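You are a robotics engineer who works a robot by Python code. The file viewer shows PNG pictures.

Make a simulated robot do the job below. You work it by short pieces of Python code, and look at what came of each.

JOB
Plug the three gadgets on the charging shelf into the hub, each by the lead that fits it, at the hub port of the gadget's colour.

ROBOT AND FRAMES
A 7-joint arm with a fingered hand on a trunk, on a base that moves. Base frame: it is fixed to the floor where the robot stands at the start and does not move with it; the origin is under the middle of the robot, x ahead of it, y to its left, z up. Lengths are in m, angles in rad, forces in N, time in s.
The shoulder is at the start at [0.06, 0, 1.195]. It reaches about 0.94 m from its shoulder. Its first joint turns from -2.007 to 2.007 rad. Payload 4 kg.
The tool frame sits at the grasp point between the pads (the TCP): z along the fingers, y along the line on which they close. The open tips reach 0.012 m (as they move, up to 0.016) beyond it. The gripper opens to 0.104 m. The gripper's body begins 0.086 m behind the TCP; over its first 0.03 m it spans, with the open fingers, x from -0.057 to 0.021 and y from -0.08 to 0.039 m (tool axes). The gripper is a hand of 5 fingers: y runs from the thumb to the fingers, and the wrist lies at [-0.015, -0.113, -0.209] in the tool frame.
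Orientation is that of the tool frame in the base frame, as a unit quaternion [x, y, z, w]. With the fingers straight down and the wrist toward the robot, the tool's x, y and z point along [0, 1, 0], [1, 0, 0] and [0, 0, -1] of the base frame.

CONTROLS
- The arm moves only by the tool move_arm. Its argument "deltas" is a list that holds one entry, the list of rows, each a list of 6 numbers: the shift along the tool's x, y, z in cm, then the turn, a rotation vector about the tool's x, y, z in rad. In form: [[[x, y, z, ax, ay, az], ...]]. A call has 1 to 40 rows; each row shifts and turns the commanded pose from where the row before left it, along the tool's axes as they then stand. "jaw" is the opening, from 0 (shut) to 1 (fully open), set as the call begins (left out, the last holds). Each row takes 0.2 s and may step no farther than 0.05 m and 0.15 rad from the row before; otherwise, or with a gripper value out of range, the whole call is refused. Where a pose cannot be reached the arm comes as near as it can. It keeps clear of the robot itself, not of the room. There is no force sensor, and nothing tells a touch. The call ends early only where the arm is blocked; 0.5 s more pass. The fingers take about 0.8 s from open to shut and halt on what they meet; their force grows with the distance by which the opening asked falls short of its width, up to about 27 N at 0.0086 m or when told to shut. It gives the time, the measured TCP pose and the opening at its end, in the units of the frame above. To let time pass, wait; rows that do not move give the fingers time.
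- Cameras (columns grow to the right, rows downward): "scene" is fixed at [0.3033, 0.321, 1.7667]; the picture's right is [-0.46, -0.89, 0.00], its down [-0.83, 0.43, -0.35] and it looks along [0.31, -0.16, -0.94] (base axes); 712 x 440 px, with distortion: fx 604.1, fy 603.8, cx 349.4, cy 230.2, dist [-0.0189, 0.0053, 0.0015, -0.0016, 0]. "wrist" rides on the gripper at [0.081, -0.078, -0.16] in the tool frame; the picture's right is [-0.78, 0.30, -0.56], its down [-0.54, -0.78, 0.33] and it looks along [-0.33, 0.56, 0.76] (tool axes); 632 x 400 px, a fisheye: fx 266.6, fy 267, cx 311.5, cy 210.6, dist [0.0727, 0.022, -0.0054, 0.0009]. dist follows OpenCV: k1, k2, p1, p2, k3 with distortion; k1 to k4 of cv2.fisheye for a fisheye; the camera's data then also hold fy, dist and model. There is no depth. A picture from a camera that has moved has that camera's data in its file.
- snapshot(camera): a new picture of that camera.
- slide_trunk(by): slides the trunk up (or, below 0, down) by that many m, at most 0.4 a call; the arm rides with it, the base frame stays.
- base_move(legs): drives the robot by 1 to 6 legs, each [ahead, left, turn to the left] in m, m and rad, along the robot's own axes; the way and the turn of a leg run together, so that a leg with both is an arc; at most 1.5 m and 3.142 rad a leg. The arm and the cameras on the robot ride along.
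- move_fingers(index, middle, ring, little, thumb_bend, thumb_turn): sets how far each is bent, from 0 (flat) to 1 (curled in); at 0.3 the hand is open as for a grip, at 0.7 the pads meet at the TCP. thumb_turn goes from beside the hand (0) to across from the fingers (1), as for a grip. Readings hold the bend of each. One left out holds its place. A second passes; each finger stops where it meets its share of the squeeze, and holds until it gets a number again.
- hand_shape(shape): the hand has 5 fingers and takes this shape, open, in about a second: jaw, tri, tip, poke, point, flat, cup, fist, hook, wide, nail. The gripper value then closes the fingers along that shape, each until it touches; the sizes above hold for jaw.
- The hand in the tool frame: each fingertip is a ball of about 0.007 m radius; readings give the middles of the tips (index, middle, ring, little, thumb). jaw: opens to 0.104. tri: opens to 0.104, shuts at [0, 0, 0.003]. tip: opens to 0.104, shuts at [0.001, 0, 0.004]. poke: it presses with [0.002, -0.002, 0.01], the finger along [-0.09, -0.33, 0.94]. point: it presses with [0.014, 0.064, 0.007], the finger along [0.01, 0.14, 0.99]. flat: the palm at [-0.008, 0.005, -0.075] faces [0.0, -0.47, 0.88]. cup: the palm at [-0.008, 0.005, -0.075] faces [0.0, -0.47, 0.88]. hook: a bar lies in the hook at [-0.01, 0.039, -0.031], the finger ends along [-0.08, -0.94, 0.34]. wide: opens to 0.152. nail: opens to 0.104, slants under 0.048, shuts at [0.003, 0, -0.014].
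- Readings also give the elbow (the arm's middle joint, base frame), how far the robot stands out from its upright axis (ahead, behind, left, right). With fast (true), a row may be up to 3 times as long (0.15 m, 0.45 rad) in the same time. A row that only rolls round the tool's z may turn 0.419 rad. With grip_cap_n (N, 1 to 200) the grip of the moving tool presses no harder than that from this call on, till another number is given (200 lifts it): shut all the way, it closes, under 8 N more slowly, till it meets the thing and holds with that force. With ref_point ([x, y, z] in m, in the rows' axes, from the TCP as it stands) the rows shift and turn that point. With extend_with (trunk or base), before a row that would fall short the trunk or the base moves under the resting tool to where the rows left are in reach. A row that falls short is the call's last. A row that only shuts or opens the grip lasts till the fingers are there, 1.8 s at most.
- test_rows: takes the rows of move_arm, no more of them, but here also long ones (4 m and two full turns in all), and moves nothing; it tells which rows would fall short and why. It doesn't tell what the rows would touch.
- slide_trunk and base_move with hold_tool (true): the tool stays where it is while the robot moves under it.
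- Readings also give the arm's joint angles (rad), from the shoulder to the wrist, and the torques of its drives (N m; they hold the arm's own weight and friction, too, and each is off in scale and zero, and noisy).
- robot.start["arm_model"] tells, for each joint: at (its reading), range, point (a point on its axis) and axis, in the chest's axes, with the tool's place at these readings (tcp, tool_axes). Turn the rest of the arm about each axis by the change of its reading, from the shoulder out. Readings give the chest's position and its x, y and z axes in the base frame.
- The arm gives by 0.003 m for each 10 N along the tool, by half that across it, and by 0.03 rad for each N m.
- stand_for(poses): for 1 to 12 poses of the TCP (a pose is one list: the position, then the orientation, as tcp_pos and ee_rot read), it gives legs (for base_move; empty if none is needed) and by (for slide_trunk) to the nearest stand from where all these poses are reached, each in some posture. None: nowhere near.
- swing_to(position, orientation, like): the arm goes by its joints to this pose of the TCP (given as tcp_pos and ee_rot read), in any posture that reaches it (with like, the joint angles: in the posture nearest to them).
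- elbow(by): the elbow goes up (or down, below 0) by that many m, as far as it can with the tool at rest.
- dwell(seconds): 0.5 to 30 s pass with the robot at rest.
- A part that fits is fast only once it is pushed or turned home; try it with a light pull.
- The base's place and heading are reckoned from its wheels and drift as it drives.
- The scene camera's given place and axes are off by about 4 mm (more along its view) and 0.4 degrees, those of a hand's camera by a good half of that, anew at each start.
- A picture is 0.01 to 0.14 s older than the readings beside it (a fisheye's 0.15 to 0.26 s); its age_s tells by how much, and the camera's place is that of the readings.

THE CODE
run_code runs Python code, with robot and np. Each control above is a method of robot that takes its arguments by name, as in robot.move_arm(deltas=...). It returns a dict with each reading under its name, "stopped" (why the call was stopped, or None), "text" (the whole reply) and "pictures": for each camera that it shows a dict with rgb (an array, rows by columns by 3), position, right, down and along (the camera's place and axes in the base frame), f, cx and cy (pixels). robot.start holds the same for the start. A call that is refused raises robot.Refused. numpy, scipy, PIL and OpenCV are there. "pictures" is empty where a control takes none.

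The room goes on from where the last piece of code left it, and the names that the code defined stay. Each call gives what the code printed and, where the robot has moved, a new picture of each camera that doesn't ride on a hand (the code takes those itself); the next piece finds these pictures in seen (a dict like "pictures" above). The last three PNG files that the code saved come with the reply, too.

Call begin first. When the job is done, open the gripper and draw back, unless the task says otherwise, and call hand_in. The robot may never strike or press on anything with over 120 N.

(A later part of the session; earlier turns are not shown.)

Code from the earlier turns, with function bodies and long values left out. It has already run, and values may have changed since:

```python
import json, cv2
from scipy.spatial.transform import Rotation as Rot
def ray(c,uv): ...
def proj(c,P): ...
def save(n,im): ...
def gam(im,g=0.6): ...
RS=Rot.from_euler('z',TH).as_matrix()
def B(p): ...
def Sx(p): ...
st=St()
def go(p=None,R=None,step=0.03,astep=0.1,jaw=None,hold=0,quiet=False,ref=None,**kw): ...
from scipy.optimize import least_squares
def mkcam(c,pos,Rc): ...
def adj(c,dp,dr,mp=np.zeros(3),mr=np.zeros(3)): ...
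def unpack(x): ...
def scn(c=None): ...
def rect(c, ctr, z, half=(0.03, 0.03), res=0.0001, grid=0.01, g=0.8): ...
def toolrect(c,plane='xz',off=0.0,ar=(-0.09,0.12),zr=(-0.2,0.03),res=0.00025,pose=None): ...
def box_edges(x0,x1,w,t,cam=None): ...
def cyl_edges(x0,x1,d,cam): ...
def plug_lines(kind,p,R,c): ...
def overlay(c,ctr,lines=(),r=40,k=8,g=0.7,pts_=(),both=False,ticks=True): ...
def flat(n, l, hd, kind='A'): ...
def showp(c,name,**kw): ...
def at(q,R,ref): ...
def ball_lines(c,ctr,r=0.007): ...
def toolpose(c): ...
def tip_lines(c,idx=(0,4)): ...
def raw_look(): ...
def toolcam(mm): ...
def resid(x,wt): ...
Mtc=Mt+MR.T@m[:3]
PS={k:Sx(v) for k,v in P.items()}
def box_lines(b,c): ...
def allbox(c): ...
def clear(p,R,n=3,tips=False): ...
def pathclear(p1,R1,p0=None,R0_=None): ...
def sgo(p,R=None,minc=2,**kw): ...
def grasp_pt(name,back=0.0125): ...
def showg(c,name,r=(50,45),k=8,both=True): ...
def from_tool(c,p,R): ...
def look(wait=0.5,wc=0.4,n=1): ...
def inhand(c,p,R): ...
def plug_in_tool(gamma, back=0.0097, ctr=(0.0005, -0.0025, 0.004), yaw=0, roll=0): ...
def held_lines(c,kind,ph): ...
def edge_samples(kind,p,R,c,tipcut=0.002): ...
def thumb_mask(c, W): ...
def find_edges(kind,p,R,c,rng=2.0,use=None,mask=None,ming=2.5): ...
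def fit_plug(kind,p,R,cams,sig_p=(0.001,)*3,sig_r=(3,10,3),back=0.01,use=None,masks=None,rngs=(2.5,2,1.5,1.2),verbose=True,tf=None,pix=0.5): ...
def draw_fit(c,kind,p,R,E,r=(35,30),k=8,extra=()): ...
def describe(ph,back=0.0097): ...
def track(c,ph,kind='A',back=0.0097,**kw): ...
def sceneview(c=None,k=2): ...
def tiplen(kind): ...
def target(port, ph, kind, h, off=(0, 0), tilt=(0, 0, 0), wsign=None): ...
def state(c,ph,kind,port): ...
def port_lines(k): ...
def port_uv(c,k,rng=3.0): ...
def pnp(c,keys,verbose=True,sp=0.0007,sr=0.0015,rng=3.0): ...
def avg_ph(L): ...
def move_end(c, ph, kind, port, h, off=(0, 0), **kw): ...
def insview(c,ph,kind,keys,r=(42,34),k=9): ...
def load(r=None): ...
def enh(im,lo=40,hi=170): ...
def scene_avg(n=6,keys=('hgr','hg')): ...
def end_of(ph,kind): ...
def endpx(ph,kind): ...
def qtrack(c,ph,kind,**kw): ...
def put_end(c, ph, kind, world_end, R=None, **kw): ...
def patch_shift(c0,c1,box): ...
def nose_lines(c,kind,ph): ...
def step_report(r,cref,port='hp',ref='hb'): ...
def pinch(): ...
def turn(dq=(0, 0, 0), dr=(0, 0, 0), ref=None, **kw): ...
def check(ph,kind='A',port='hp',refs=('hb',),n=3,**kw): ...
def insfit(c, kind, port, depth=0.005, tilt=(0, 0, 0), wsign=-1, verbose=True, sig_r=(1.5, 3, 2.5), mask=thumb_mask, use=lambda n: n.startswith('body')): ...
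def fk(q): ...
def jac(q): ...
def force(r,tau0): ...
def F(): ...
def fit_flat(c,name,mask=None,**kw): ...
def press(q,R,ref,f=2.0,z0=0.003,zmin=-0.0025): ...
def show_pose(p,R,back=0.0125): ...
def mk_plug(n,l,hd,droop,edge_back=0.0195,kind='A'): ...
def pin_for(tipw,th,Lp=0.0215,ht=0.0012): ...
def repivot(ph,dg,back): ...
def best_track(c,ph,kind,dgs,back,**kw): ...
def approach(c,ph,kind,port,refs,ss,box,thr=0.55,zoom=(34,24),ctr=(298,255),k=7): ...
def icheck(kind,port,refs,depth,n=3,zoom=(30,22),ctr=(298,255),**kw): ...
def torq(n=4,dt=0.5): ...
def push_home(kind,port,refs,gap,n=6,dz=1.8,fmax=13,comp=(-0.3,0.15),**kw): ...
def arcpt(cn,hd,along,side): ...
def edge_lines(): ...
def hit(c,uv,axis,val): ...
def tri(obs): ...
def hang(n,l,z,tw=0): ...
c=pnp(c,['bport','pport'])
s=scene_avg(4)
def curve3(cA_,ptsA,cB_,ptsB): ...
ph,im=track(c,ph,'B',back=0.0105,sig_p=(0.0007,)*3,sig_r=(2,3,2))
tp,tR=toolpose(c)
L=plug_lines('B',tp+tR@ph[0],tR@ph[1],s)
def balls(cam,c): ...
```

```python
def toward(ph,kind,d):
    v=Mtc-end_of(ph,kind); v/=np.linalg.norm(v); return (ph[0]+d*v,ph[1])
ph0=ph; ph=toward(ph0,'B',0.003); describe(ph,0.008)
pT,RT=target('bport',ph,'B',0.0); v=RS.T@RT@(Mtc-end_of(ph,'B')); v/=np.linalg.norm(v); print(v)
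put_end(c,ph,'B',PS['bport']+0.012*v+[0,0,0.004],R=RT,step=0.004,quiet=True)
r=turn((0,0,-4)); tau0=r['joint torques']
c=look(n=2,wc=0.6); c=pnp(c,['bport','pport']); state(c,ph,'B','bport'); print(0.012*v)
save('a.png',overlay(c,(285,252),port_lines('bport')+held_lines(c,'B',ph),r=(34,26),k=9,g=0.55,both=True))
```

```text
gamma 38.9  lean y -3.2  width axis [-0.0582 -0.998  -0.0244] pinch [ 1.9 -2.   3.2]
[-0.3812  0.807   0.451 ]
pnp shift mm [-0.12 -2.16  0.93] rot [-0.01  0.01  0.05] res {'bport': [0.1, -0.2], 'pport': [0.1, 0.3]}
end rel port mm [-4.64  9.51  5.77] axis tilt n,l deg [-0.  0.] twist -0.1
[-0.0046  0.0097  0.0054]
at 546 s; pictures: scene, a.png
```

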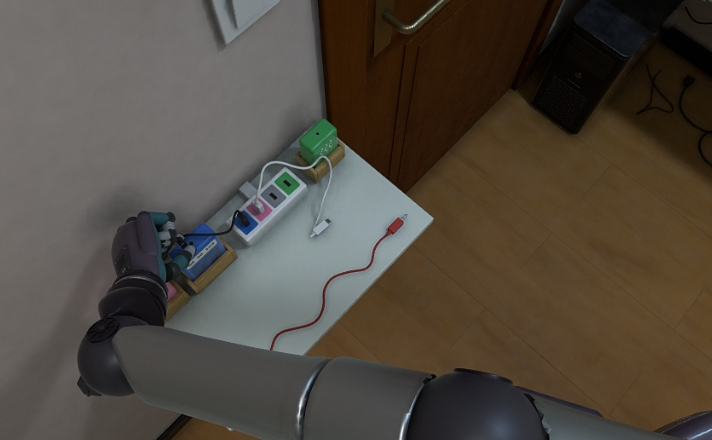

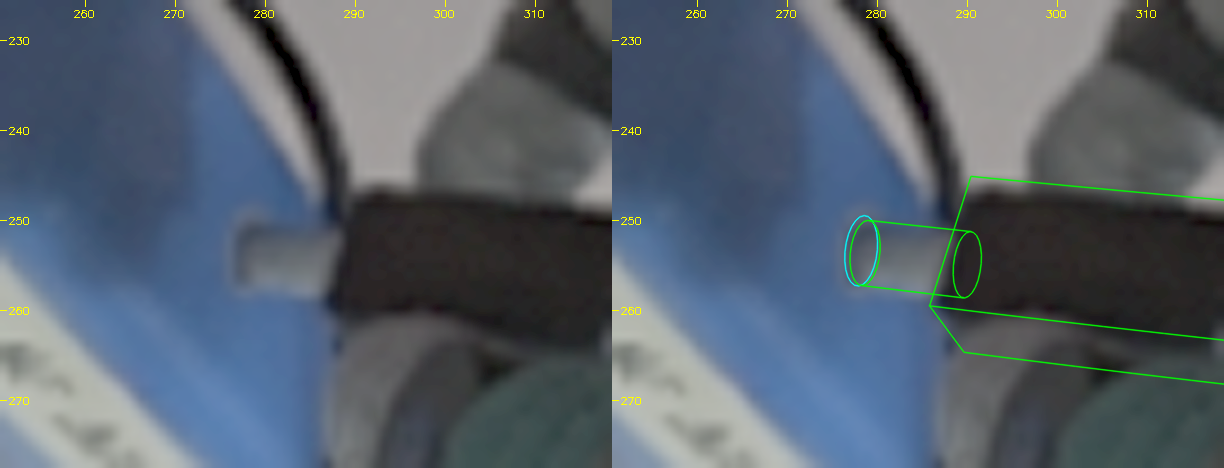

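```python
def samp(c,ctr,u,v,hu,hv,res=0.00025):
    a=np.arange(-hu,hu+1e-9,res); b=np.arange(-hv,hv+1e-9,res); A_,B_=np.meshgrid(a,b)
    P=(np.array(ctr)+A_[...,None]*np.array(u,float)+B_[...,None]*np.array(v,float)).reshape(-1,3)@RS.T
    uv=proj(c,P).reshape(len(b),len(a),2).astype(np.float32)
    g=cv2.GaussianBlur(c['rgb'].astype(np.float32),(0,0),0.5); return cv2.remap(g,uv[...,0],uv[...,1],cv2.INTER_CUBIC)
def fpnp(c0,c,patches,sp=0.001,sr=0.0012,verbose=True,mg=0.004,res=0.00025):
    obs=[]
    for ctr,u,v,hu,hv in patches:
        T=samp(c0,ctr,u,v,hu,hv,res); I=samp(c,ctr,u,v,hu+mg,hv+mg,res); r_=cv2.matchTemplate(I,T,cv2.TM_CCOEFF_NORMED); j,i=np.unravel_index(r_.argmax(),r_.shape)
        if not(0<i<r_.shape[1]-1 and 0<j<r_.shape[0]-1) or r_[j,i]<0.75:
            if verbose: print('patch lost',np.round(ctr,3),round(float(r_.max()),2))
            continue
        di=0.5*(r_[j,i-1]-r_[j,i+1])/(r_[j,i-1]-2*r_[j,i]+r_[j,i+1]); dj=0.5*(r_[j-1,i]-r_[j+1,i])/(r_[j-1,i]-2*r_[j,i]+r_[j+1,i])
        q=np.array(ctr)+((i+di)*res-mg)*np.array(u)+((j+dj)*res-mg)*np.array(v); obs.append((B(ctr),proj(c,B(q)),float(r_[j,i])))
    p0,R0_=toolpose(c)
    def mk(x): return from_tool(c,p0+x[:3],Rot.from_rotvec(x[3:]).as_matrix()@R0_)
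    def f(x):
        cc=mk(x); return np.concatenate([(proj(cc,X)-uv)/0.2 for X,uv,_ in obs]+[x[:3]/sp,x[3:]/sr])
    s_=least_squares(f,np.zeros(6),x_scale=0.001,loss='soft_l1',f_scale=2); cc=mk(s_.x)
    if verbose: print('fpnp shift',np.round(Sx(s_.x[:3])*1000,2),'res',[(np.round(proj(cc,X)-uv,1).tolist(),round(q_,2)) for X,uv,q_ in obs])
    return cc
turn((0,0,7),step=0.003)
c0=look(n=5,wc=0.6); c0=pnp(c0,['bport','pport'],sp=0.0015); state(c0,ph,'B','bport')
Lx,Nx,Ux=(0,1,0),(1,0,0),(0,0,1)
save('a.png',np.clip(samp(c0,(0.7195,0.19,0.96),(0,-1,0),(0,0,-1),0.10,0.04,0.0002),0,255).astype(np.uint8))
save('b.png',overlay(c0,(240,220),port_lines('bport')+port_lines('pport'),r=(100,80),k=5,g=0.6))
```

```text
pnp shift mm [-0.28 -2.31  0.86] rot [ 0.01 -0.   -0.01] res {'bport': [-0.1, 0.0], 'pport': [0.1, -0.0]}
end rel port mm [-4.14  9.52 12.57] axis tilt n,l deg [0.  0.1] twist -0.1
at 548 s; pictures: scene, a.png, b.png
```

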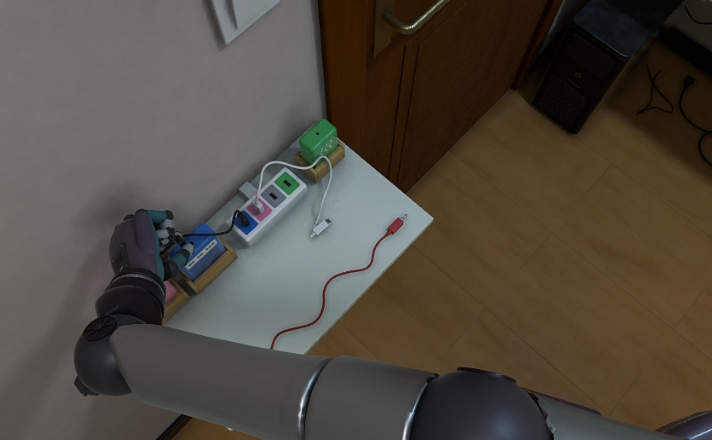

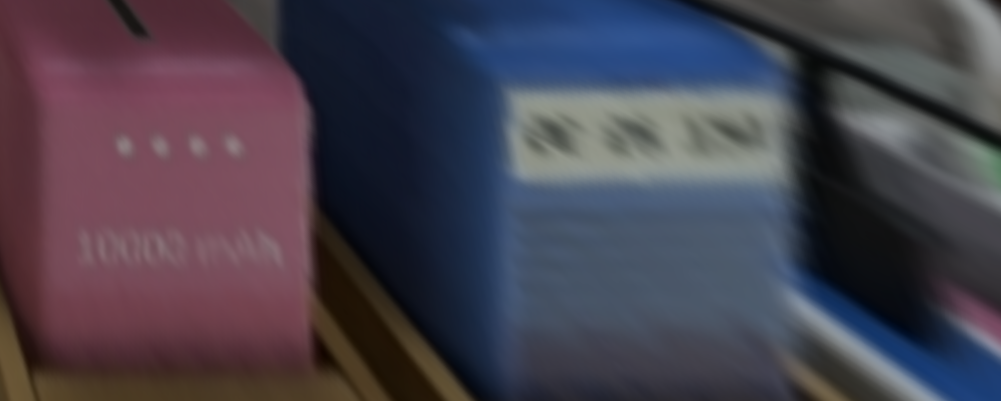

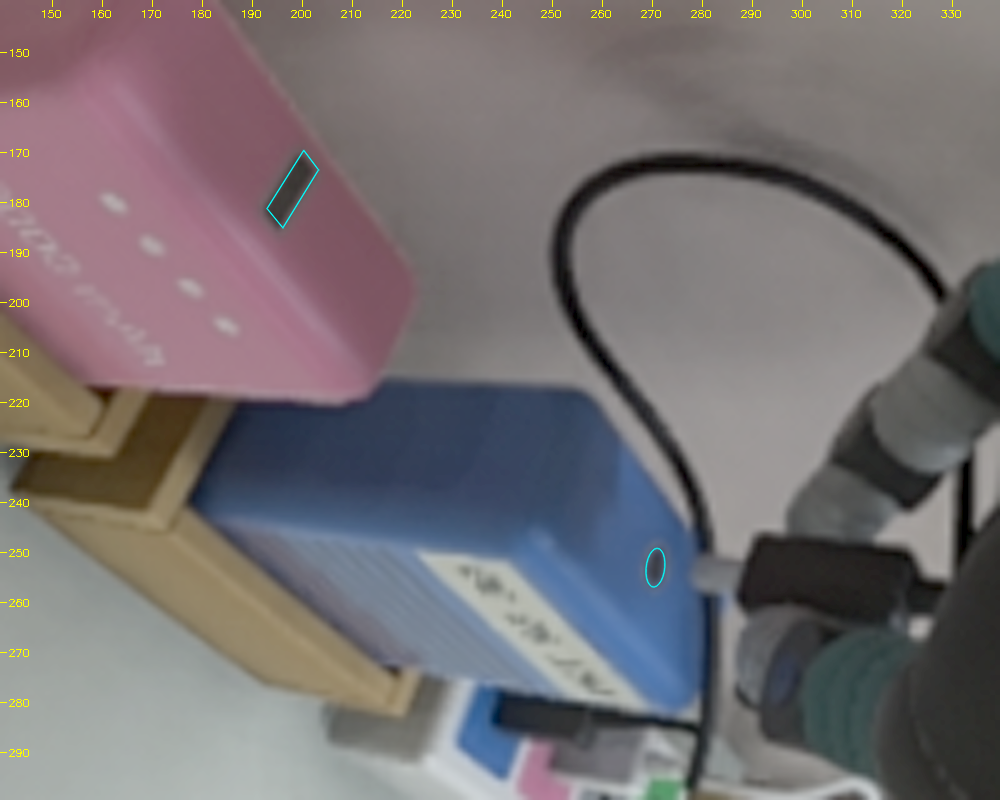

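```python
PB=[((0.7195,0.179,0.973),Lx,Ux,0.012,0.011),((0.7195,0.152,0.973),Lx,Ux,0.013,0.011),(tuple(PS['pport']),Nx,Lx,0.007,0.006)]
def lk(patches,n=2,verbose=False,wait=0): return fpnp(c0,look(wait=wait,n=n,wc=0.5),patches,verbose=verbose,sp=0.002)
def approach2(c,ph,kind,port,patches,ss,box,thr=0.55,zoom=(30,22),ctr=(290,254),k=7,fthr=2.0):
    v=RS.T@toolpose(c)[1]@(Mtc-end_of(ph,kind)); v/=np.linalg.norm(v); cref=c; ims=[]
    for j,s_ in enumerate(ss):
        tp,tR=toolpose(c); cur=Sx(tp+tR@end_of(ph,kind)); d=PS[port]+s_*v-cur
        if j>0: d=(s_-ss[j-1])*v+0.7*(PS[port]+ss[j-1]*v-cur)
        r=go(Sx(st.p)+d,step=0.003,quiet=True); c=lk(patches)
        sh=patch_shift(cref,c,box); tp,tR=toolpose(c); e=Sx(tp+tR@end_of(ph,kind))-PS[port]; F=force(r,tau0)[0]
        print('s %.1f'%(s_*1000),'end',np.round(e*1000,1),'px',np.round(endpx(ph,kind)-proj(c,B(PS[port])),1),'shift',sh,'F',F)
        ims.append(overlay(c,ctr,port_lines(port),r=zoom,k=k,g=0.55))
        if np.linalg.norm(sh[0])>thr or F[2]>fthr: break
    save('a.png',np.hstack(ims[-3:])); return c,v
r=turn((0,0,-4)); tau0=r['joint torques']
c=lk(PB,verbose=True); state(c,ph,'B','bport')
c,v=approach2(c,ph,'B','bport',PB,[0.010,0.006,0.004,0.002,0.0005],(291,320,248,260))
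```

```text
fpnp shift [-0.79 -0.43  4.02] res [([-0.3, -0.7], 0.91), ([0.8, 0.4], 0.9), ([-0.0, 0.1], 0.99)]
end rel port mm [-5.28 11.16 12.23] axis tilt n,l deg [-0.  0.] twist -0.1
s 10.0 end [-3.9  8.9  5.2] px [ 0.3 -0.3] shift (array([ 0.   , -0.125]), 0.99) F [ 0.   0.1 -0.1]
s 6.0 end [-1.6  3.7 -0.4] px [-2.8 -0.4] shift (array([0.125, 0.375]), 0.98) F [-0.1  0.6  1.5]
s 4.0 end [-1.3  1.7  0.3] px [-1.   0.5] shift (array([0.375, 0.   ]), 0.97) F [ 0.7  0.1 -0.6]
s 2.0 end [-0.9  1.4  0.3] px [-0.6  0.2] shift (array([0.375, 0.   ]), 0.97) F [ 0.6  0.4 -0. ]
s 0.5 end [-0.   0.8  0.2] px [-0.2 -0.5] shift (array([ 0.25, -0.25]), 0.96) F [0.2 0.1 0.3]
at 552 s; pictures: scene, a.png
```

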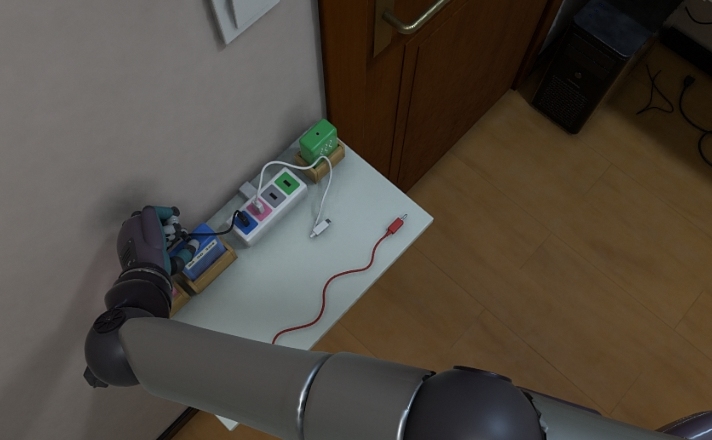

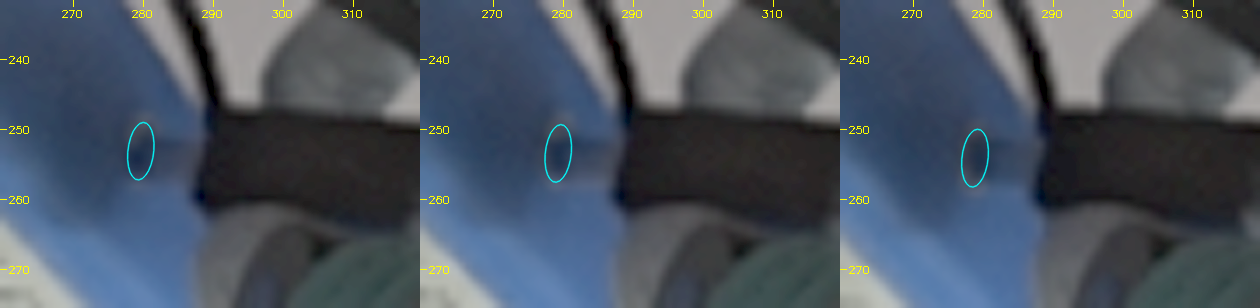

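```python
def lk(patches,n=2,verbose=False,wait=0.5): return fpnp(c0,look(wait=wait,n=n,wc=0.5),patches,verbose=verbose,sp=0.002)
c=lk(PB,n=3,verbose=True); e=state(c,ph,'B','bport'); cref=c
ims=[overlay(c,(290,254),port_lines('bport'),r=(30,22),k=7,g=0.5)]
for d in [(-e[0]*1000,-e[1]*1000*0.6,-1.2),(0,0,-1.3)]:
    r=turn(d); c=lk(PB,n=3); state(c,ph,'B','bport'); F=force(r,tau0)[0]; print('   shift',patch_shift(cref,c,(291,320,248,260)),F)
    ims.append(overlay(c,(290,254),port_lines('bport'),r=(30,22),k=7,g=0.5))
    if F[2]>3: break
save('a.png',np.hstack(ims))
```

```text
patch lost [0.72  0.152 0.973] 0.94
fpnp shift [-0.91 -1.56  1.27] res [([0.0, -0.0], 0.96), ([-0.0, 0.0], 0.98)]
end rel port mm [0.28 0.33 0.45] axis tilt n,l deg [0.  0.1] twist -0.1
end rel port mm [ 0.18 -0.01 -0.97] axis tilt n,l deg [0.  0.1] twist -0.1
   shift (array([0., 0.]), 0.99) [ 0.6 -0.1  0.5]
end rel port mm [ 0.25  0.85 -1.56] axis tilt n,l deg [0.  0.1] twist -0.1
   shift (array([ 0.  , -0.25]), 0.99) [ 1.7 -0.5  0.7]
at 555 s; pictures: scene, a.png
```

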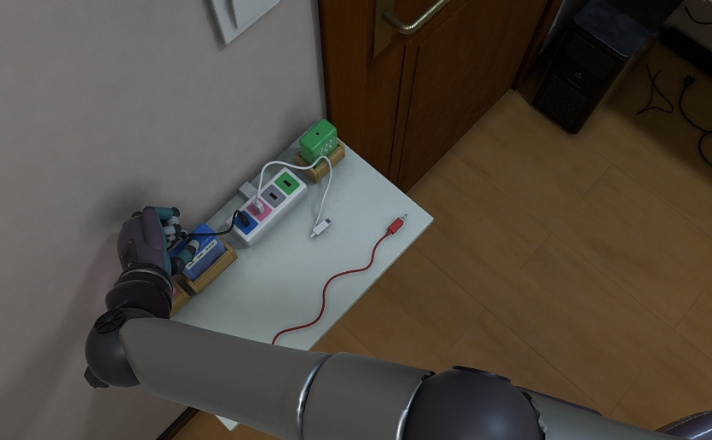

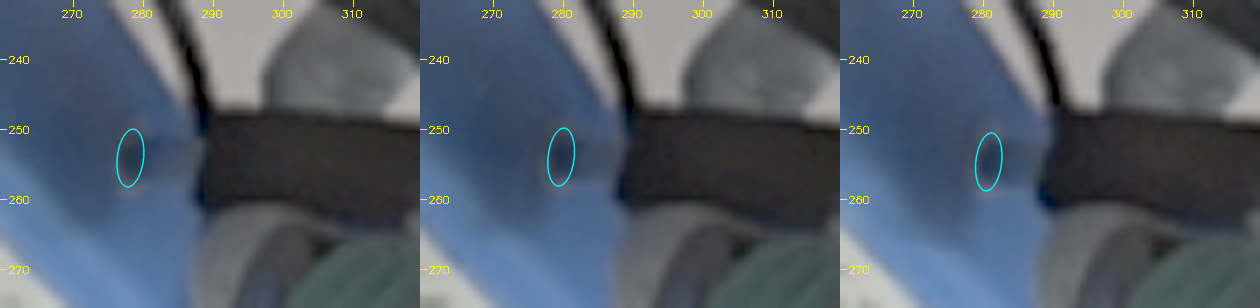

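```python
def down(steps,ph,kind,port,patches,box,fmax=8,ctr=(292,254),zoom=(30,22)):
    global c
    ims=[]
    for d in steps:
        r=turn(d); c=lk(patches,n=3); state(c,ph,kind,port); F=force(r,tau0)[0]; tp,tR=toolpose(c)
        print('   shift',patch_shift(cref,c,box),'F',F,'balls',[np.round((Sx(tp+tR@t)-PS[port])*1000,1).tolist() for t in c['tips'][[0,4]]])
        ims.append(overlay(c,ctr,port_lines(port),r=zoom,k=7,g=0.5))
        if F[2]>fmax: break
    save('a.png',np.hstack(ims[-3:]))
down([(0,-0.2,-1.4),(0,0,-1.4),(-0.1,0,-1.4)],ph,'B','bport',PB,(291,320,248,260),fmax=7)
```

```text
end rel port mm [ 0.92 -0.57 -3.78] axis tilt n,l deg [-0. -0.] twist -0.1
   shift (array([ 1.   , -0.875]), 0.97) F [1.3 0.2 2.7] balls [[12.8, -2.9, 12.9], [-10.3, -1.7, 15.2]]
end rel port mm [ 1.1  -0.93 -4.3 ] axis tilt n,l deg [0. 0.] twist -0.1
   shift (array([ 1.  , -0.75]), 0.98) F [0.4 0.5 3.8] balls [[13.0, -3.2, 12.4], [-10.2, -2.1, 14.6]]
end rel port mm [ 0.76 -0.   -4.58] axis tilt n,l deg [0. 0.] twist -0.0
   shift (array([ 1.75, -0.75]), 0.96) F [ 1.4 -0.1  3.8] balls [[12.6, -2.3, 12.1], [-9.8, -2.7, 14.7]]
at 558 s; pictures: scene, a.png
```

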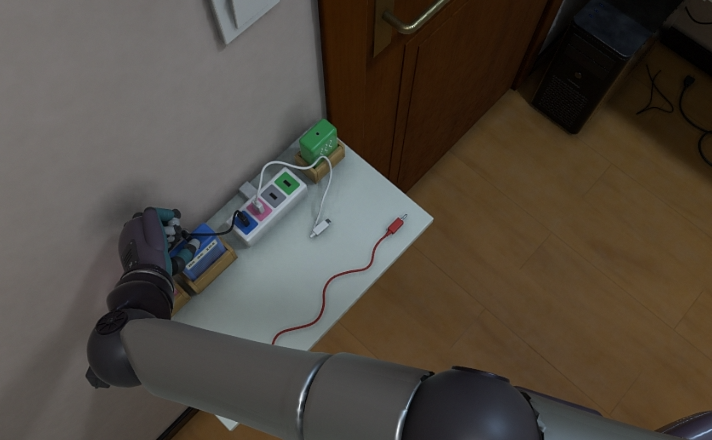

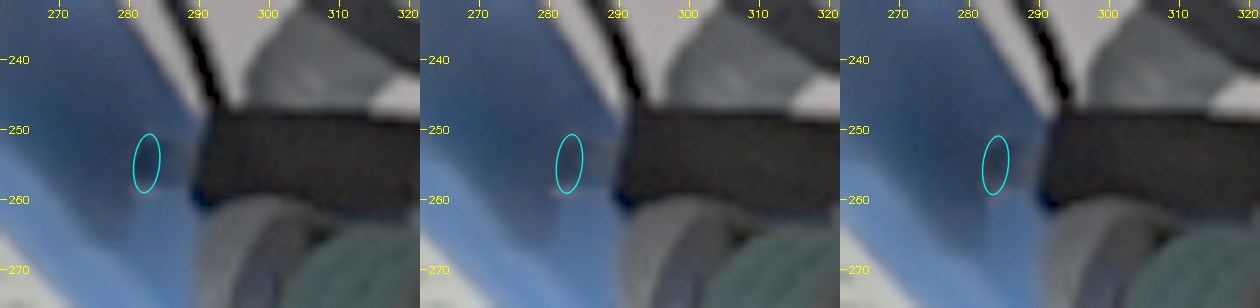

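```python
def ic(kind,port,patches,depth,ctr=(298,254),zoom=(30,22),**kw):
    global c
    c=lk(patches,n=3); pp,RR,gap=insfit(c,kind,port,depth,**kw); tp,tR=toolpose(c)
    print('   balls',[np.round((Sx(tp+tR@t)-PS[port])*1000,1).tolist() for t in c['tips'][[0,4]]],'tool-cmd',np.round(Sx(tp-st.p)*1000,1),'F',force(st.last,tau0)[0])
    return gap,overlay(c,ctr,plug_lines(kind,pp,RR,c)+port_lines(port),r=zoom,k=8,g=0.5,both=True)
gap,im0=ic('B','bport',PB,0.003,sig_r=(4,3,2.5))
r=turn(jaw=0,grip_cap_n=14,hold=3)
for i in range(2):
    turn((-0.2,0.1,-1.4)); gap,im=ic('B','bport',PB,0.0095-gap+0.0004,sig_r=(4,3,2.5))
    if force(st.last,tau0)[0][2]>11: break
save('a.png',np.vstack([im0,im]))
```

```text
gap mm 6.71 depth 2.79 tilt n,l [-2.8 -1.3] twist 0.2 score 32.6
   balls [[12.6, -2.3, 12.1], [-9.8, -2.7, 14.6]] tool-cmd [ 0.5 -2.8  4.8] F [ 1.4 -0.1  3.8]
gap mm 6.27 depth 3.23 tilt n,l [-2.9 -1.3] twist -2.6 score 31.4
   balls [[12.5, -2.3, 11.3], [-9.9, -2.7, 13.9]] tool-cmd [ 0.5 -2.9  5.4] F [ 1.5 -0.1  4.4]
gap mm 6.16 depth 3.34 tilt n,l [-4.  -1.9] twist -1.8 score 30.5
   balls [[12.5, -1.8, 10.9], [-9.9, -2.2, 13.4]] tool-cmd [ 0.8 -2.5  6.4] F [ 1.5 -0.1  5.6]
at 562 s; pictures: scene, a.png
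```

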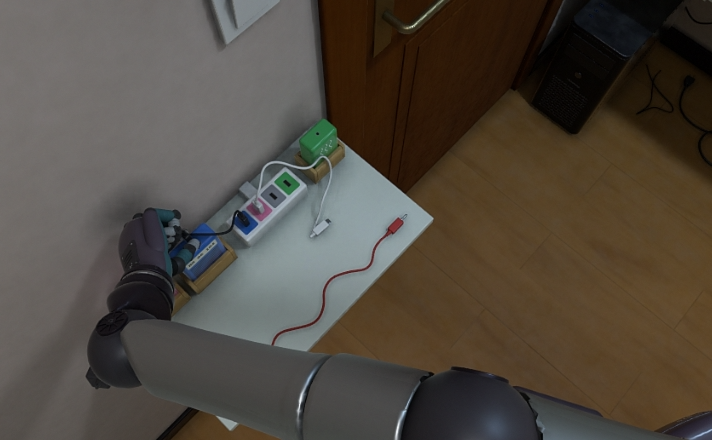

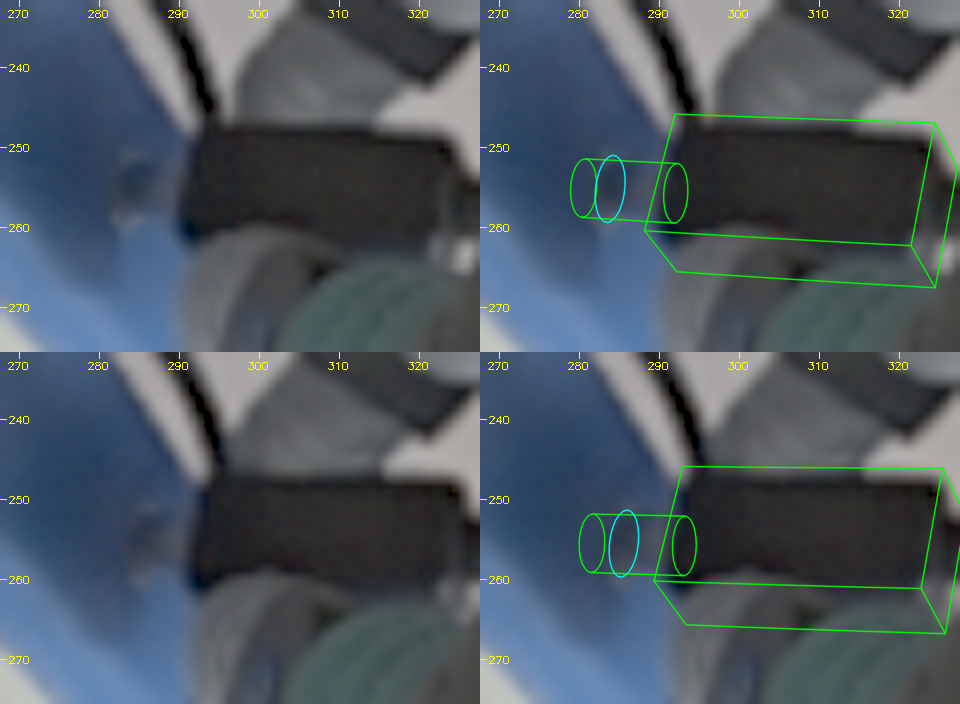

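```python
ims=[]
for d in [(-1.2,0.2,-0.8),(-0.5,0,-1.4),(-0.3,0,-1.4)]:
    turn(d); gap,im=ic('B','bport',PB,0.0095-gap+0.0004,sig_r=(4,3,2.5),tilt=(0,2,0)); ims.append(im)
    if force(st.last,tau0)[0][2]>10: break
save('a.png',np.vstack([ims[0],ims[-1]]))
```

```text
gap mm 2.07 depth 7.43 tilt n,l [-3.8 -1.4] twist 1.9 score 25.6
   balls [[10.6, 0.3, 7.6], [-10.9, 0.8, 9.9]] tool-cmd [ 0.1 -0.6  3.9] F [ 2.5 -0.   7.1]
gap mm 1.46 depth 8.04 tilt n,l [-3.3 -0.9] twist 1.8 score 26.9
   balls [[10.3, 0.2, 6.7], [-10.8, -0.4, 9.9]] tool-cmd [ 0.3 -0.6  4.4] F [ 2.2 -0.2  8.4]
gap mm 0.68 depth 8.82 tilt n,l [-4.5 -1.4] twist 1.5 score 27.7
   balls [[10.3, 0.7, 5.8], [-11.0, -0.5, 10.2]] tool-cmd [ 0.5 -0.2  4.9] F [ 2.4 -0.1  9.7]
at 565 s; pictures: scene, a.png
```

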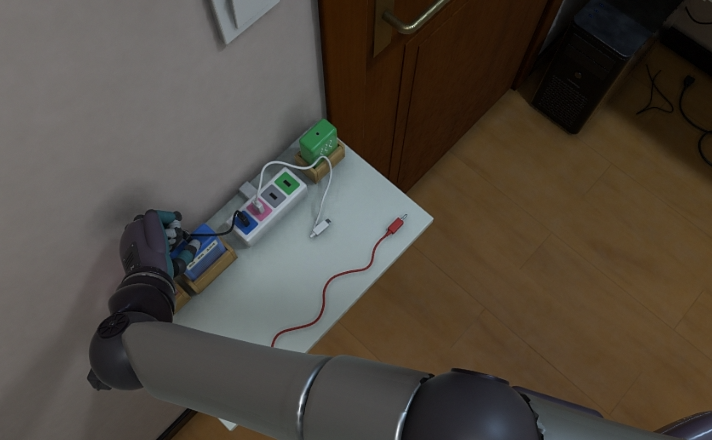

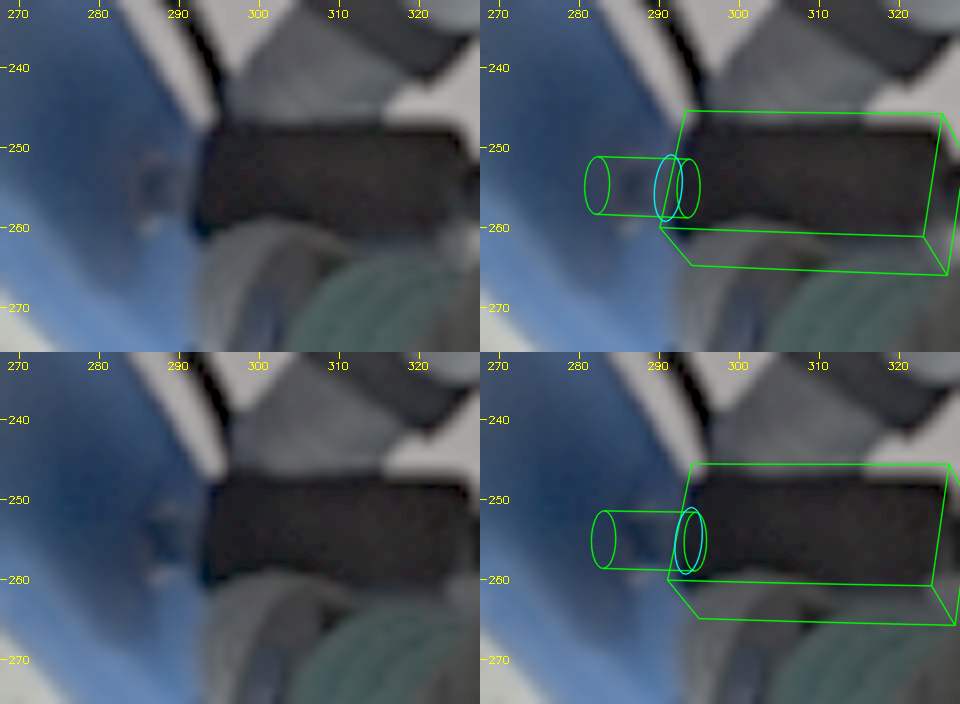

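```python
def lk(patches,n=2,verbose=False,wait=0.5):
    c=look(wait=wait,n=n,wc=0.2); c1=fpnp(c0,c,patches,verbose=verbose,sp=0.004,mg=0.012,res=0.0004); return fpnp(c0,c1,patches,verbose=verbose,sp=0.0015,sr=0.0005)
c=lk(PB,n=3,verbose=True)
gap,im=ic('B','bport',PB,0.0035,sig_r=(4,3,2.5),tilt=(0,3,0)); save('a.png',im)
print(st.last['fingertips'],st.last['opening'])
save('b.png',overlay(c,(270,240),port_lines('bport')+port_lines('pport'),r=(80,70),k=6,g=0.5))
```

```text
fpnp shift [ 1.42 -2.87  0.27] res [([0.6, -0.1], 0.94), ([0.2, -0.1], 0.92), ([-0.9, 0.2], 0.96)]
fpnp shift [ 0.1  -0.07 -0.11] res [([0.5, -0.1], 0.94), ([0.2, -0.1], 0.92), ([-0.9, 0.2], 0.97)]
gap mm 5.10 depth 4.40 tilt n,l [-4.4 -0.4] twist 0.0 score 28.4
   balls [[12.1, -2.3, 8.9], [-9.2, -3.5, 13.2]] tool-cmd [ 2.4 -3.2  7.9] F [ 2.4 -0.1  9.7]
[[0.0013, 0.0099, 0.0056], [-0.0084, -0.0027, -0.0577], [-0.0253, -0.0045, -0.0644], [-0.0371, -0.0051, -0.0703], [-0.0037, -0.011, 0.0024]] 0.0033
at 566 s; pictures: scene, a.png, b.png
```

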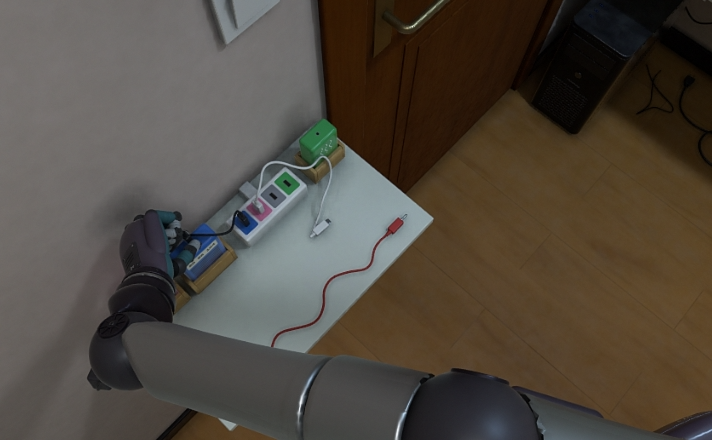

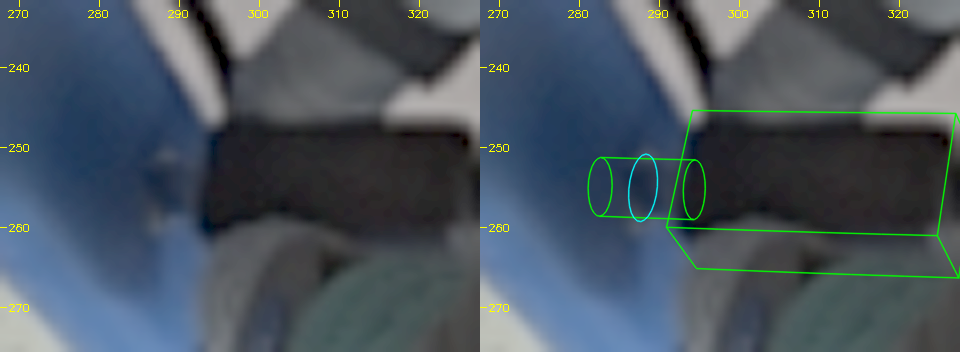

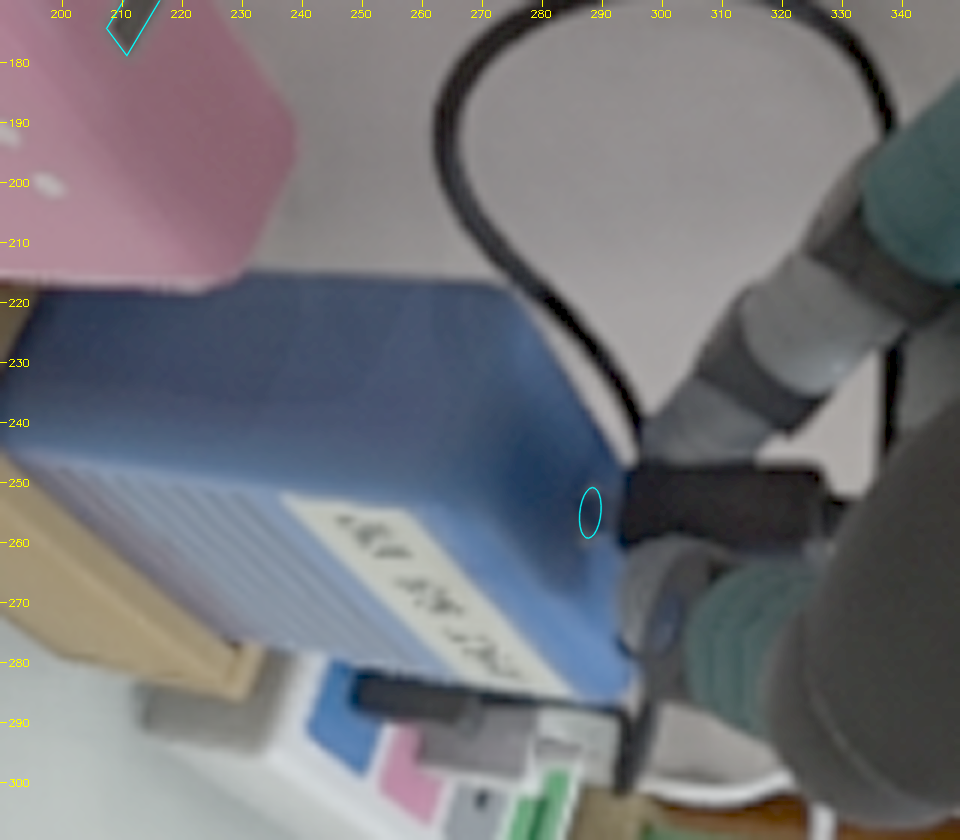

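```python
r=turn((0.5,0,4.0)); print(force(r,tau0)[0])
r=turn(jaw=0.21,hold=4); print(r['opening'],r['fingertips'][0],r['fingertips'][4])
gap,im0=ic('B','bport',PB,0.0044,sig_r=(4,3,2.5),tilt=(0,2,0))
r=turn((0,1.0,9),step=0.003)
gap,im=ic('B','bport',PB,0.0095-gap,sig_r=(4,3,2.5),tilt=(0,2,0))
save('a.png',np.vstack([im0,im]))
```

```text
[ 2.9 -0.3  5.3]
0.0227 [-0.0004, 0.0185, 0.0051] [-0.0002, -0.0188, 0.003]
gap mm 5.14 depth 4.36 tilt n,l [-4.1 -1.5] twist 5.2 score 37.7
   balls [[18.4, -2.5, 10.0], [-18.8, 0.3, 9.4]] tool-cmd [-0.3 -2.   3.2] F [ 0.9  0.1 -0.6]
gap mm 4.92 depth 4.58 tilt n,l [-3.9 -2.7] twist 9.0 score 49.9
   balls [[18.2, -2.6, 18.4], [-19.1, 0.2, 17.8]] tool-cmd [-0.5 -3.2  2.6] F [ 1.1  0.1 -0.8]
at 572 s; pictures: scene, a.png
```

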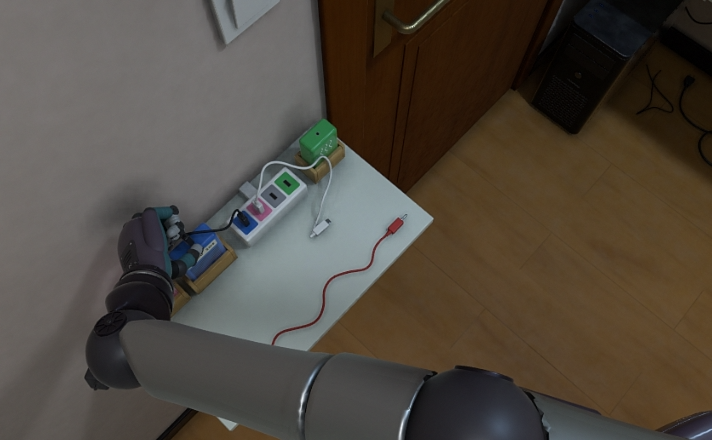

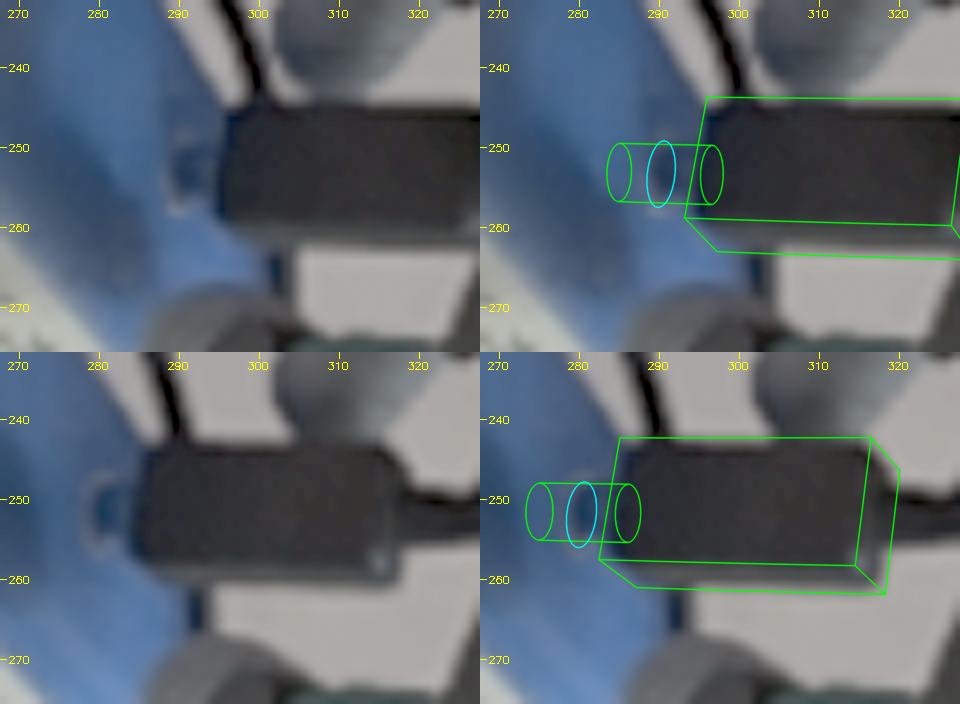

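```python
r=turn((1.8,1.6,4),(0,0,6),step=0.002)
gap,im0=ic('B','bport',PB,0.0095-gap,sig_r=(4,3,2.5),tilt=(0,3,6))
r=turn(jaw=0,grip_cap_n=4,hold=8); r=turn(jaw=0,grip_cap_n=12,hold=3); print(r['opening'],r['fingertips'][0],r['fingertips'][4])
gap,im=ic('B','bport',PB,0.0095-gap,sig_r=(4,3,2.5),tilt=(0,3,6))
save('a.png',np.vstack([im0,im]))
```

```text
gap mm 5.00 depth 4.50 tilt n,l [-4.2 -2.1] twist 9.7 score 54.5
   balls [[20.3, 0.8, 22.1], [-17.0, -0.4, 21.6]] tool-cmd [-0.2 -3.3  2.3] F [ 0.5 -0.  -0.3]
0.0046 [0.0017, 0.0085, 0.0055] [0.0003, -0.0124, 0.0032]
gap mm 5.10 depth 4.40 tilt n,l [-1.2  1.3] twist 7.1 score 32.4
   balls [[10.8, 1.6, 20.2], [-10.2, 0.4, 21.8]] tool-cmd [ 0.3 -3.2  2.6] F [1.  0.3 1.2]
at 577 s; pictures: scene, a.png
```

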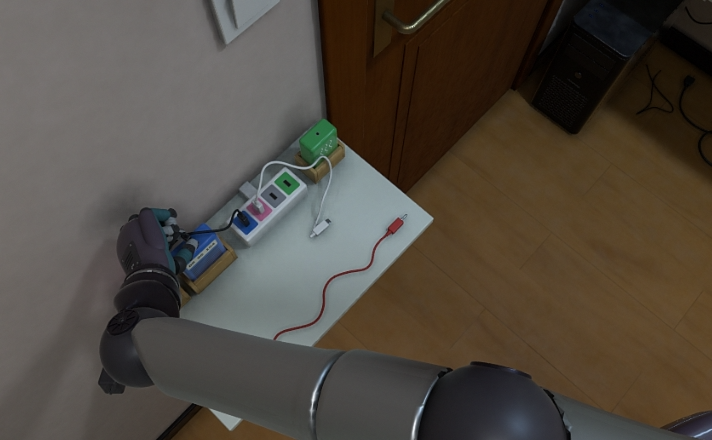

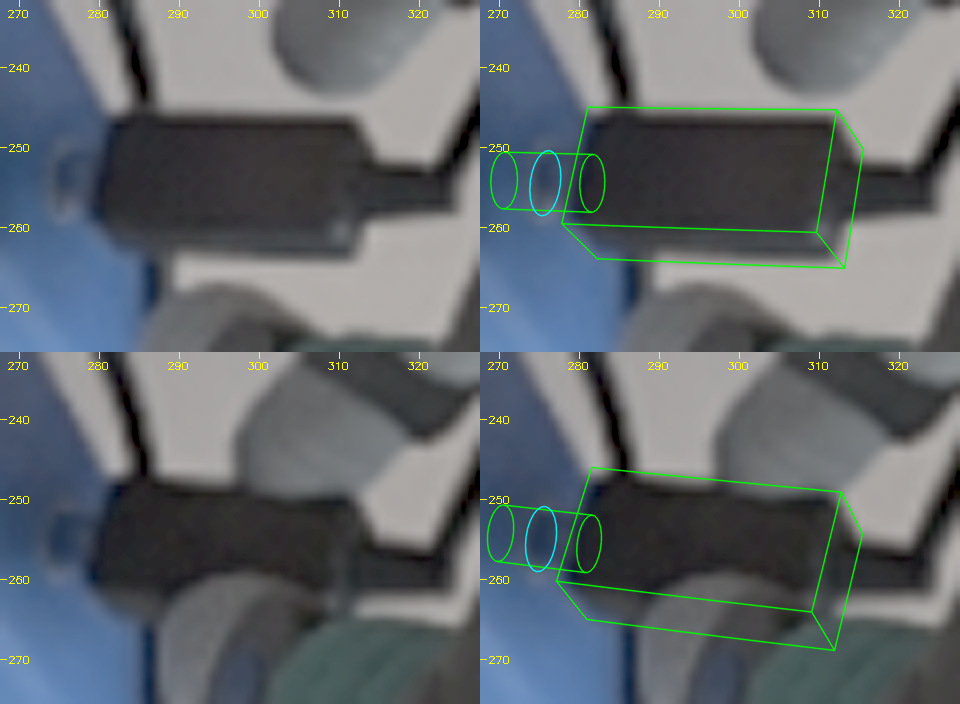

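```python
r=turn(jaw=0,grip_cap_n=14,hold=2); ims=[]
for i in range(6):
    turn((-0.3,0.0,-1.7)); gap,im=ic('B','bport',PB,min(0.0095-gap+0.0006,0.009),sig_r=(4,3,2.5),tilt=(0,0,6)); ims.append(im)
    if force(st.last,tau0)[0][2]>12.5: break
save('a.png',np.vstack([ims[len(ims)//2-1],ims[-1]]))
```

```text
gap mm 5.20 depth 4.30 tilt n,l [0.1 0. ] twist 6.6 score 29.8
   balls [[11.4, 2.3, 21.5], [-10.2, 0.3, 21.4]] tool-cmd [ 0.6 -3.4  3.9] F [1.7 0.  1.5]
gap mm 5.16 depth 4.34 tilt n,l [0.  0.1] twist 6.6 score 31.1
   balls [[11.2, 2.5, 21.2], [-11.0, -0.1, 22.1]] tool-cmd [ 0.7 -3.2  5.3] F [1.4 0.2 4.4]
gap mm 4.84 depth 4.66 tilt n,l [-0.4 -0.8] twist 6.4 score 30.6
   balls [[11.6, 2.6, 20.3], [-9.9, 0.2, 21.0]] tool-cmd [ 1.4 -3.1  6.1] F [2.1 0.2 5.3]
gap mm 4.65 depth 4.85 tilt n,l [-1.3 -1.3] twist 6.8 score 27.7
   balls [[12.8, 2.1, 19.1], [-10.2, 0.8, 20.3]] tool-cmd [ 1.4 -2.5  7.2] F [2.4 0.5 8.1]
gap mm 4.25 depth 5.25 tilt n,l [-1.4 -1.4] twist 6.7 score 27.0
   balls [[12.6, 2.3, 18.5], [-10.0, 0.5, 20.8]] tool-cmd [ 1.5 -2.2  8.2] F [2.4 0.9 9.4]
gap mm 3.77 depth 5.73 tilt n,l [-2.1 -1.6] twist 8.4 score 27.3
   balls [[13.1, 2.3, 17.3], [-9.5, 0.5, 19.7]] tool-cmd [ 2.2 -2.3  8.8] F [ 2.9  0.9 10.2]
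at 584 s; pictures: scene, a.png
```

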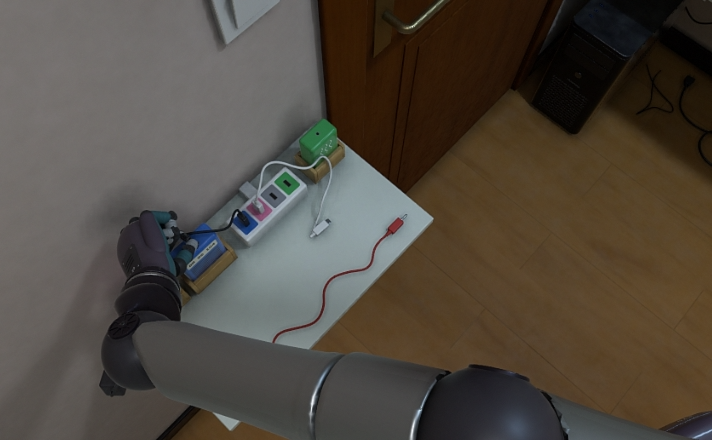

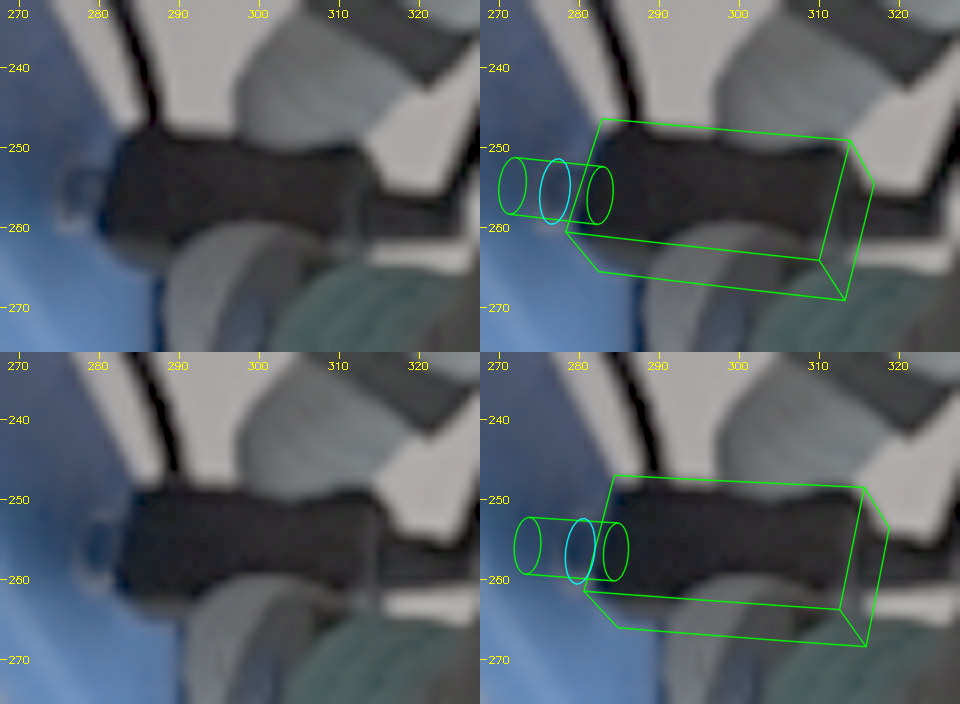

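```python
ims=[]
for i in range(5):
    turn((-0.9 if i<2 else -0.3,-0.5 if i<2 else 0,-1.6)); gap,im=ic('B','bport',PB,min(0.0095-gap+0.001,0.009),sig_r=(4,3,2.5),tilt=(0,0,6)); ims.append(im)
    if force(st.last,tau0)[0][2]>14: break
save('a.png',np.vstack([ims[len(ims)//2-1],ims[-1]]))
```

```text
gap mm 0.59 depth 8.91 tilt n,l [-0.6 -1.2] twist 7.3 score 25.7
   balls [[12.1, 1.8, 14.4], [-10.5, -0.1, 16.7]] tool-cmd [ 2.2 -2.3  7.4] F [3.3 1.1 7.9]
gap mm -0.11 depth 9.61 tilt n,l [-0.2 -0.4] twist 9.1 score 27.4
   balls [[12.0, 1.3, 13.4], [-10.6, -0.5, 15.7]] tool-cmd [ 3.  -2.3  8. ] F [3.5 1.1 9.1]
gap mm -0.04 depth 9.54 tilt n,l [ 0.6 -0.5] twist 7.0 score 24.9
   balls [[11.6, 1.2, 12.7], [-10.2, -0.6, 14.9]] tool-cmd [ 2.9 -2.4  8.9] F [ 3.7  0.9 11.3]
gap mm -0.03 depth 9.53 tilt n,l [ 0.6 -0.3] twist 8.2 score 26.6
   balls [[11.4, 1.5, 12.5], [-10.0, -1.9, 16.5]] tool-cmd [ 3.  -2.1 10.4] F [ 3.4  0.9 11.7]
gap mm -0.07 depth 9.57 tilt n,l [ 0.8 -1. ] twist 5.4 score 25.1
   balls [[11.4, 2.0, 11.8], [-10.3, -1.6, 15.3]] tool-cmd [ 3.  -1.8 10.8] F [ 3.5  0.9 13.3]
at 590 s; pictures: scene, a.png
```

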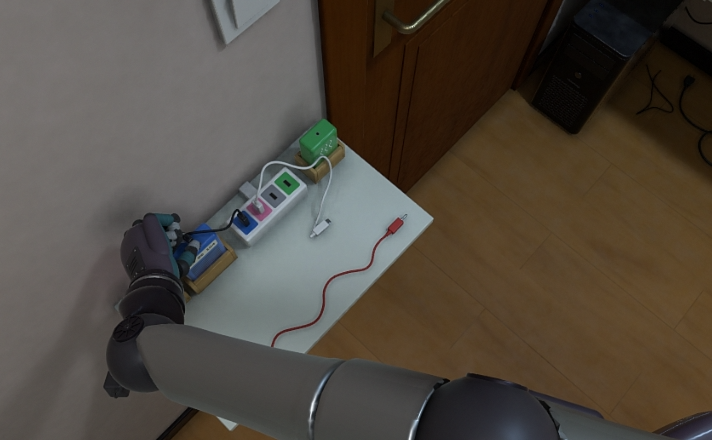

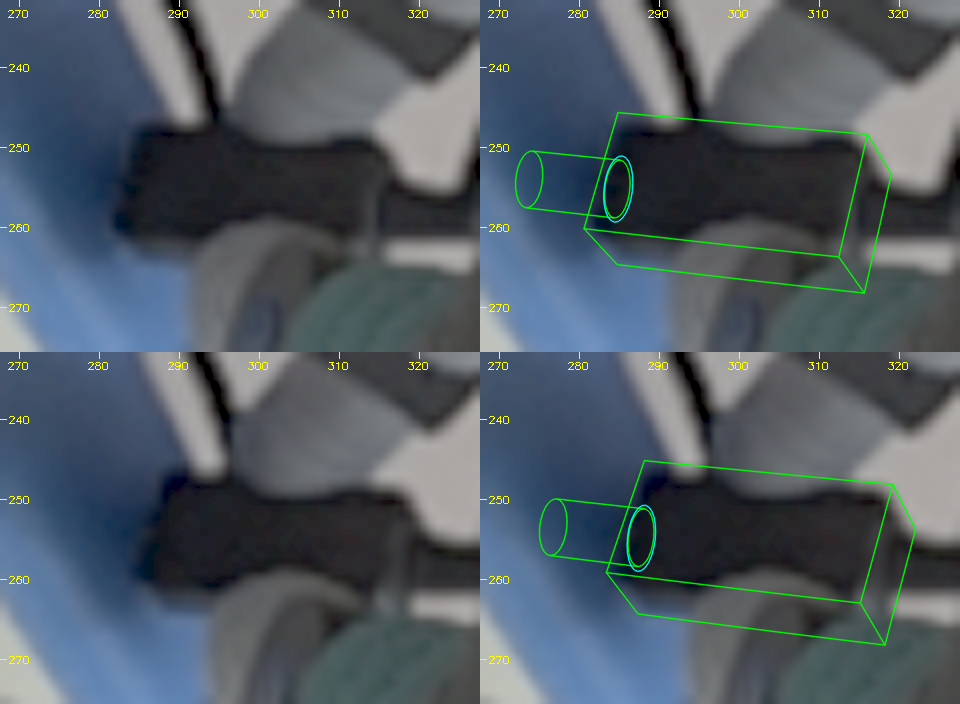

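```python
r=turn((2.2,0.3,8.5)); gap,im0=ic('B','bport',PB,0.009,sig_r=(4,3,2.5),tilt=(0,0,6))
r=turn((0.3,0,2.5)); gap,im0=ic('B','bport',PB,0.009,sig_r=(4,3,2.5),tilt=(0,0,6))
r=turn((0,0,-1.5)); r=turn(jaw=0.24,hold=4)
zt=RS.T@st.R[:,2]; go(Sx(st.p)-0.012*zt+[0,0.004,0],step=0.004,quiet=True)
gap,im=ic('B','bport',PB,0.009,sig_r=(4,3,2.5),tilt=(0,0,6),ctr=(290,254))
save('a.png',np.vstack([im0,im]))
go(Sx(st.p)+[-0.005,0.025,0.012],step=0.006,quiet=True); c=look(); save('b.png',gam(c['rgb'],0.7))
```

```text
gap mm 0.09 depth 9.41 tilt n,l [ 0.8 -0.5] twist 6.6 score 29.0
   balls [[11.7, 1.5, 13.5], [-10.7, -0.3, 16.4]] tool-cmd [ 1.1 -2.6  4.1] F [2.  1.  3.6]
gap mm -0.27 depth 9.77 tilt n,l [1.6 1. ] twist 6.7 score 28.6
   balls [[11.1, -1.0, 12.4], [-10.1, -2.1, 16.3]] tool-cmd [ 1.4 -4.4  1.5] F [ 2.1  0.4 -1.4]
gap mm 0.28 depth 9.22 tilt n,l [ 0.3 -0.4] twist 9.8 score 46.4
   balls [[18.4, 12.2, 24.7], [-22.7, 10.3, 22.4]] tool-cmd [-0.  -3.3  3.1] F [1.  0.1 0.2]
at 601 s; pictures: scene, a.png, b.png
```

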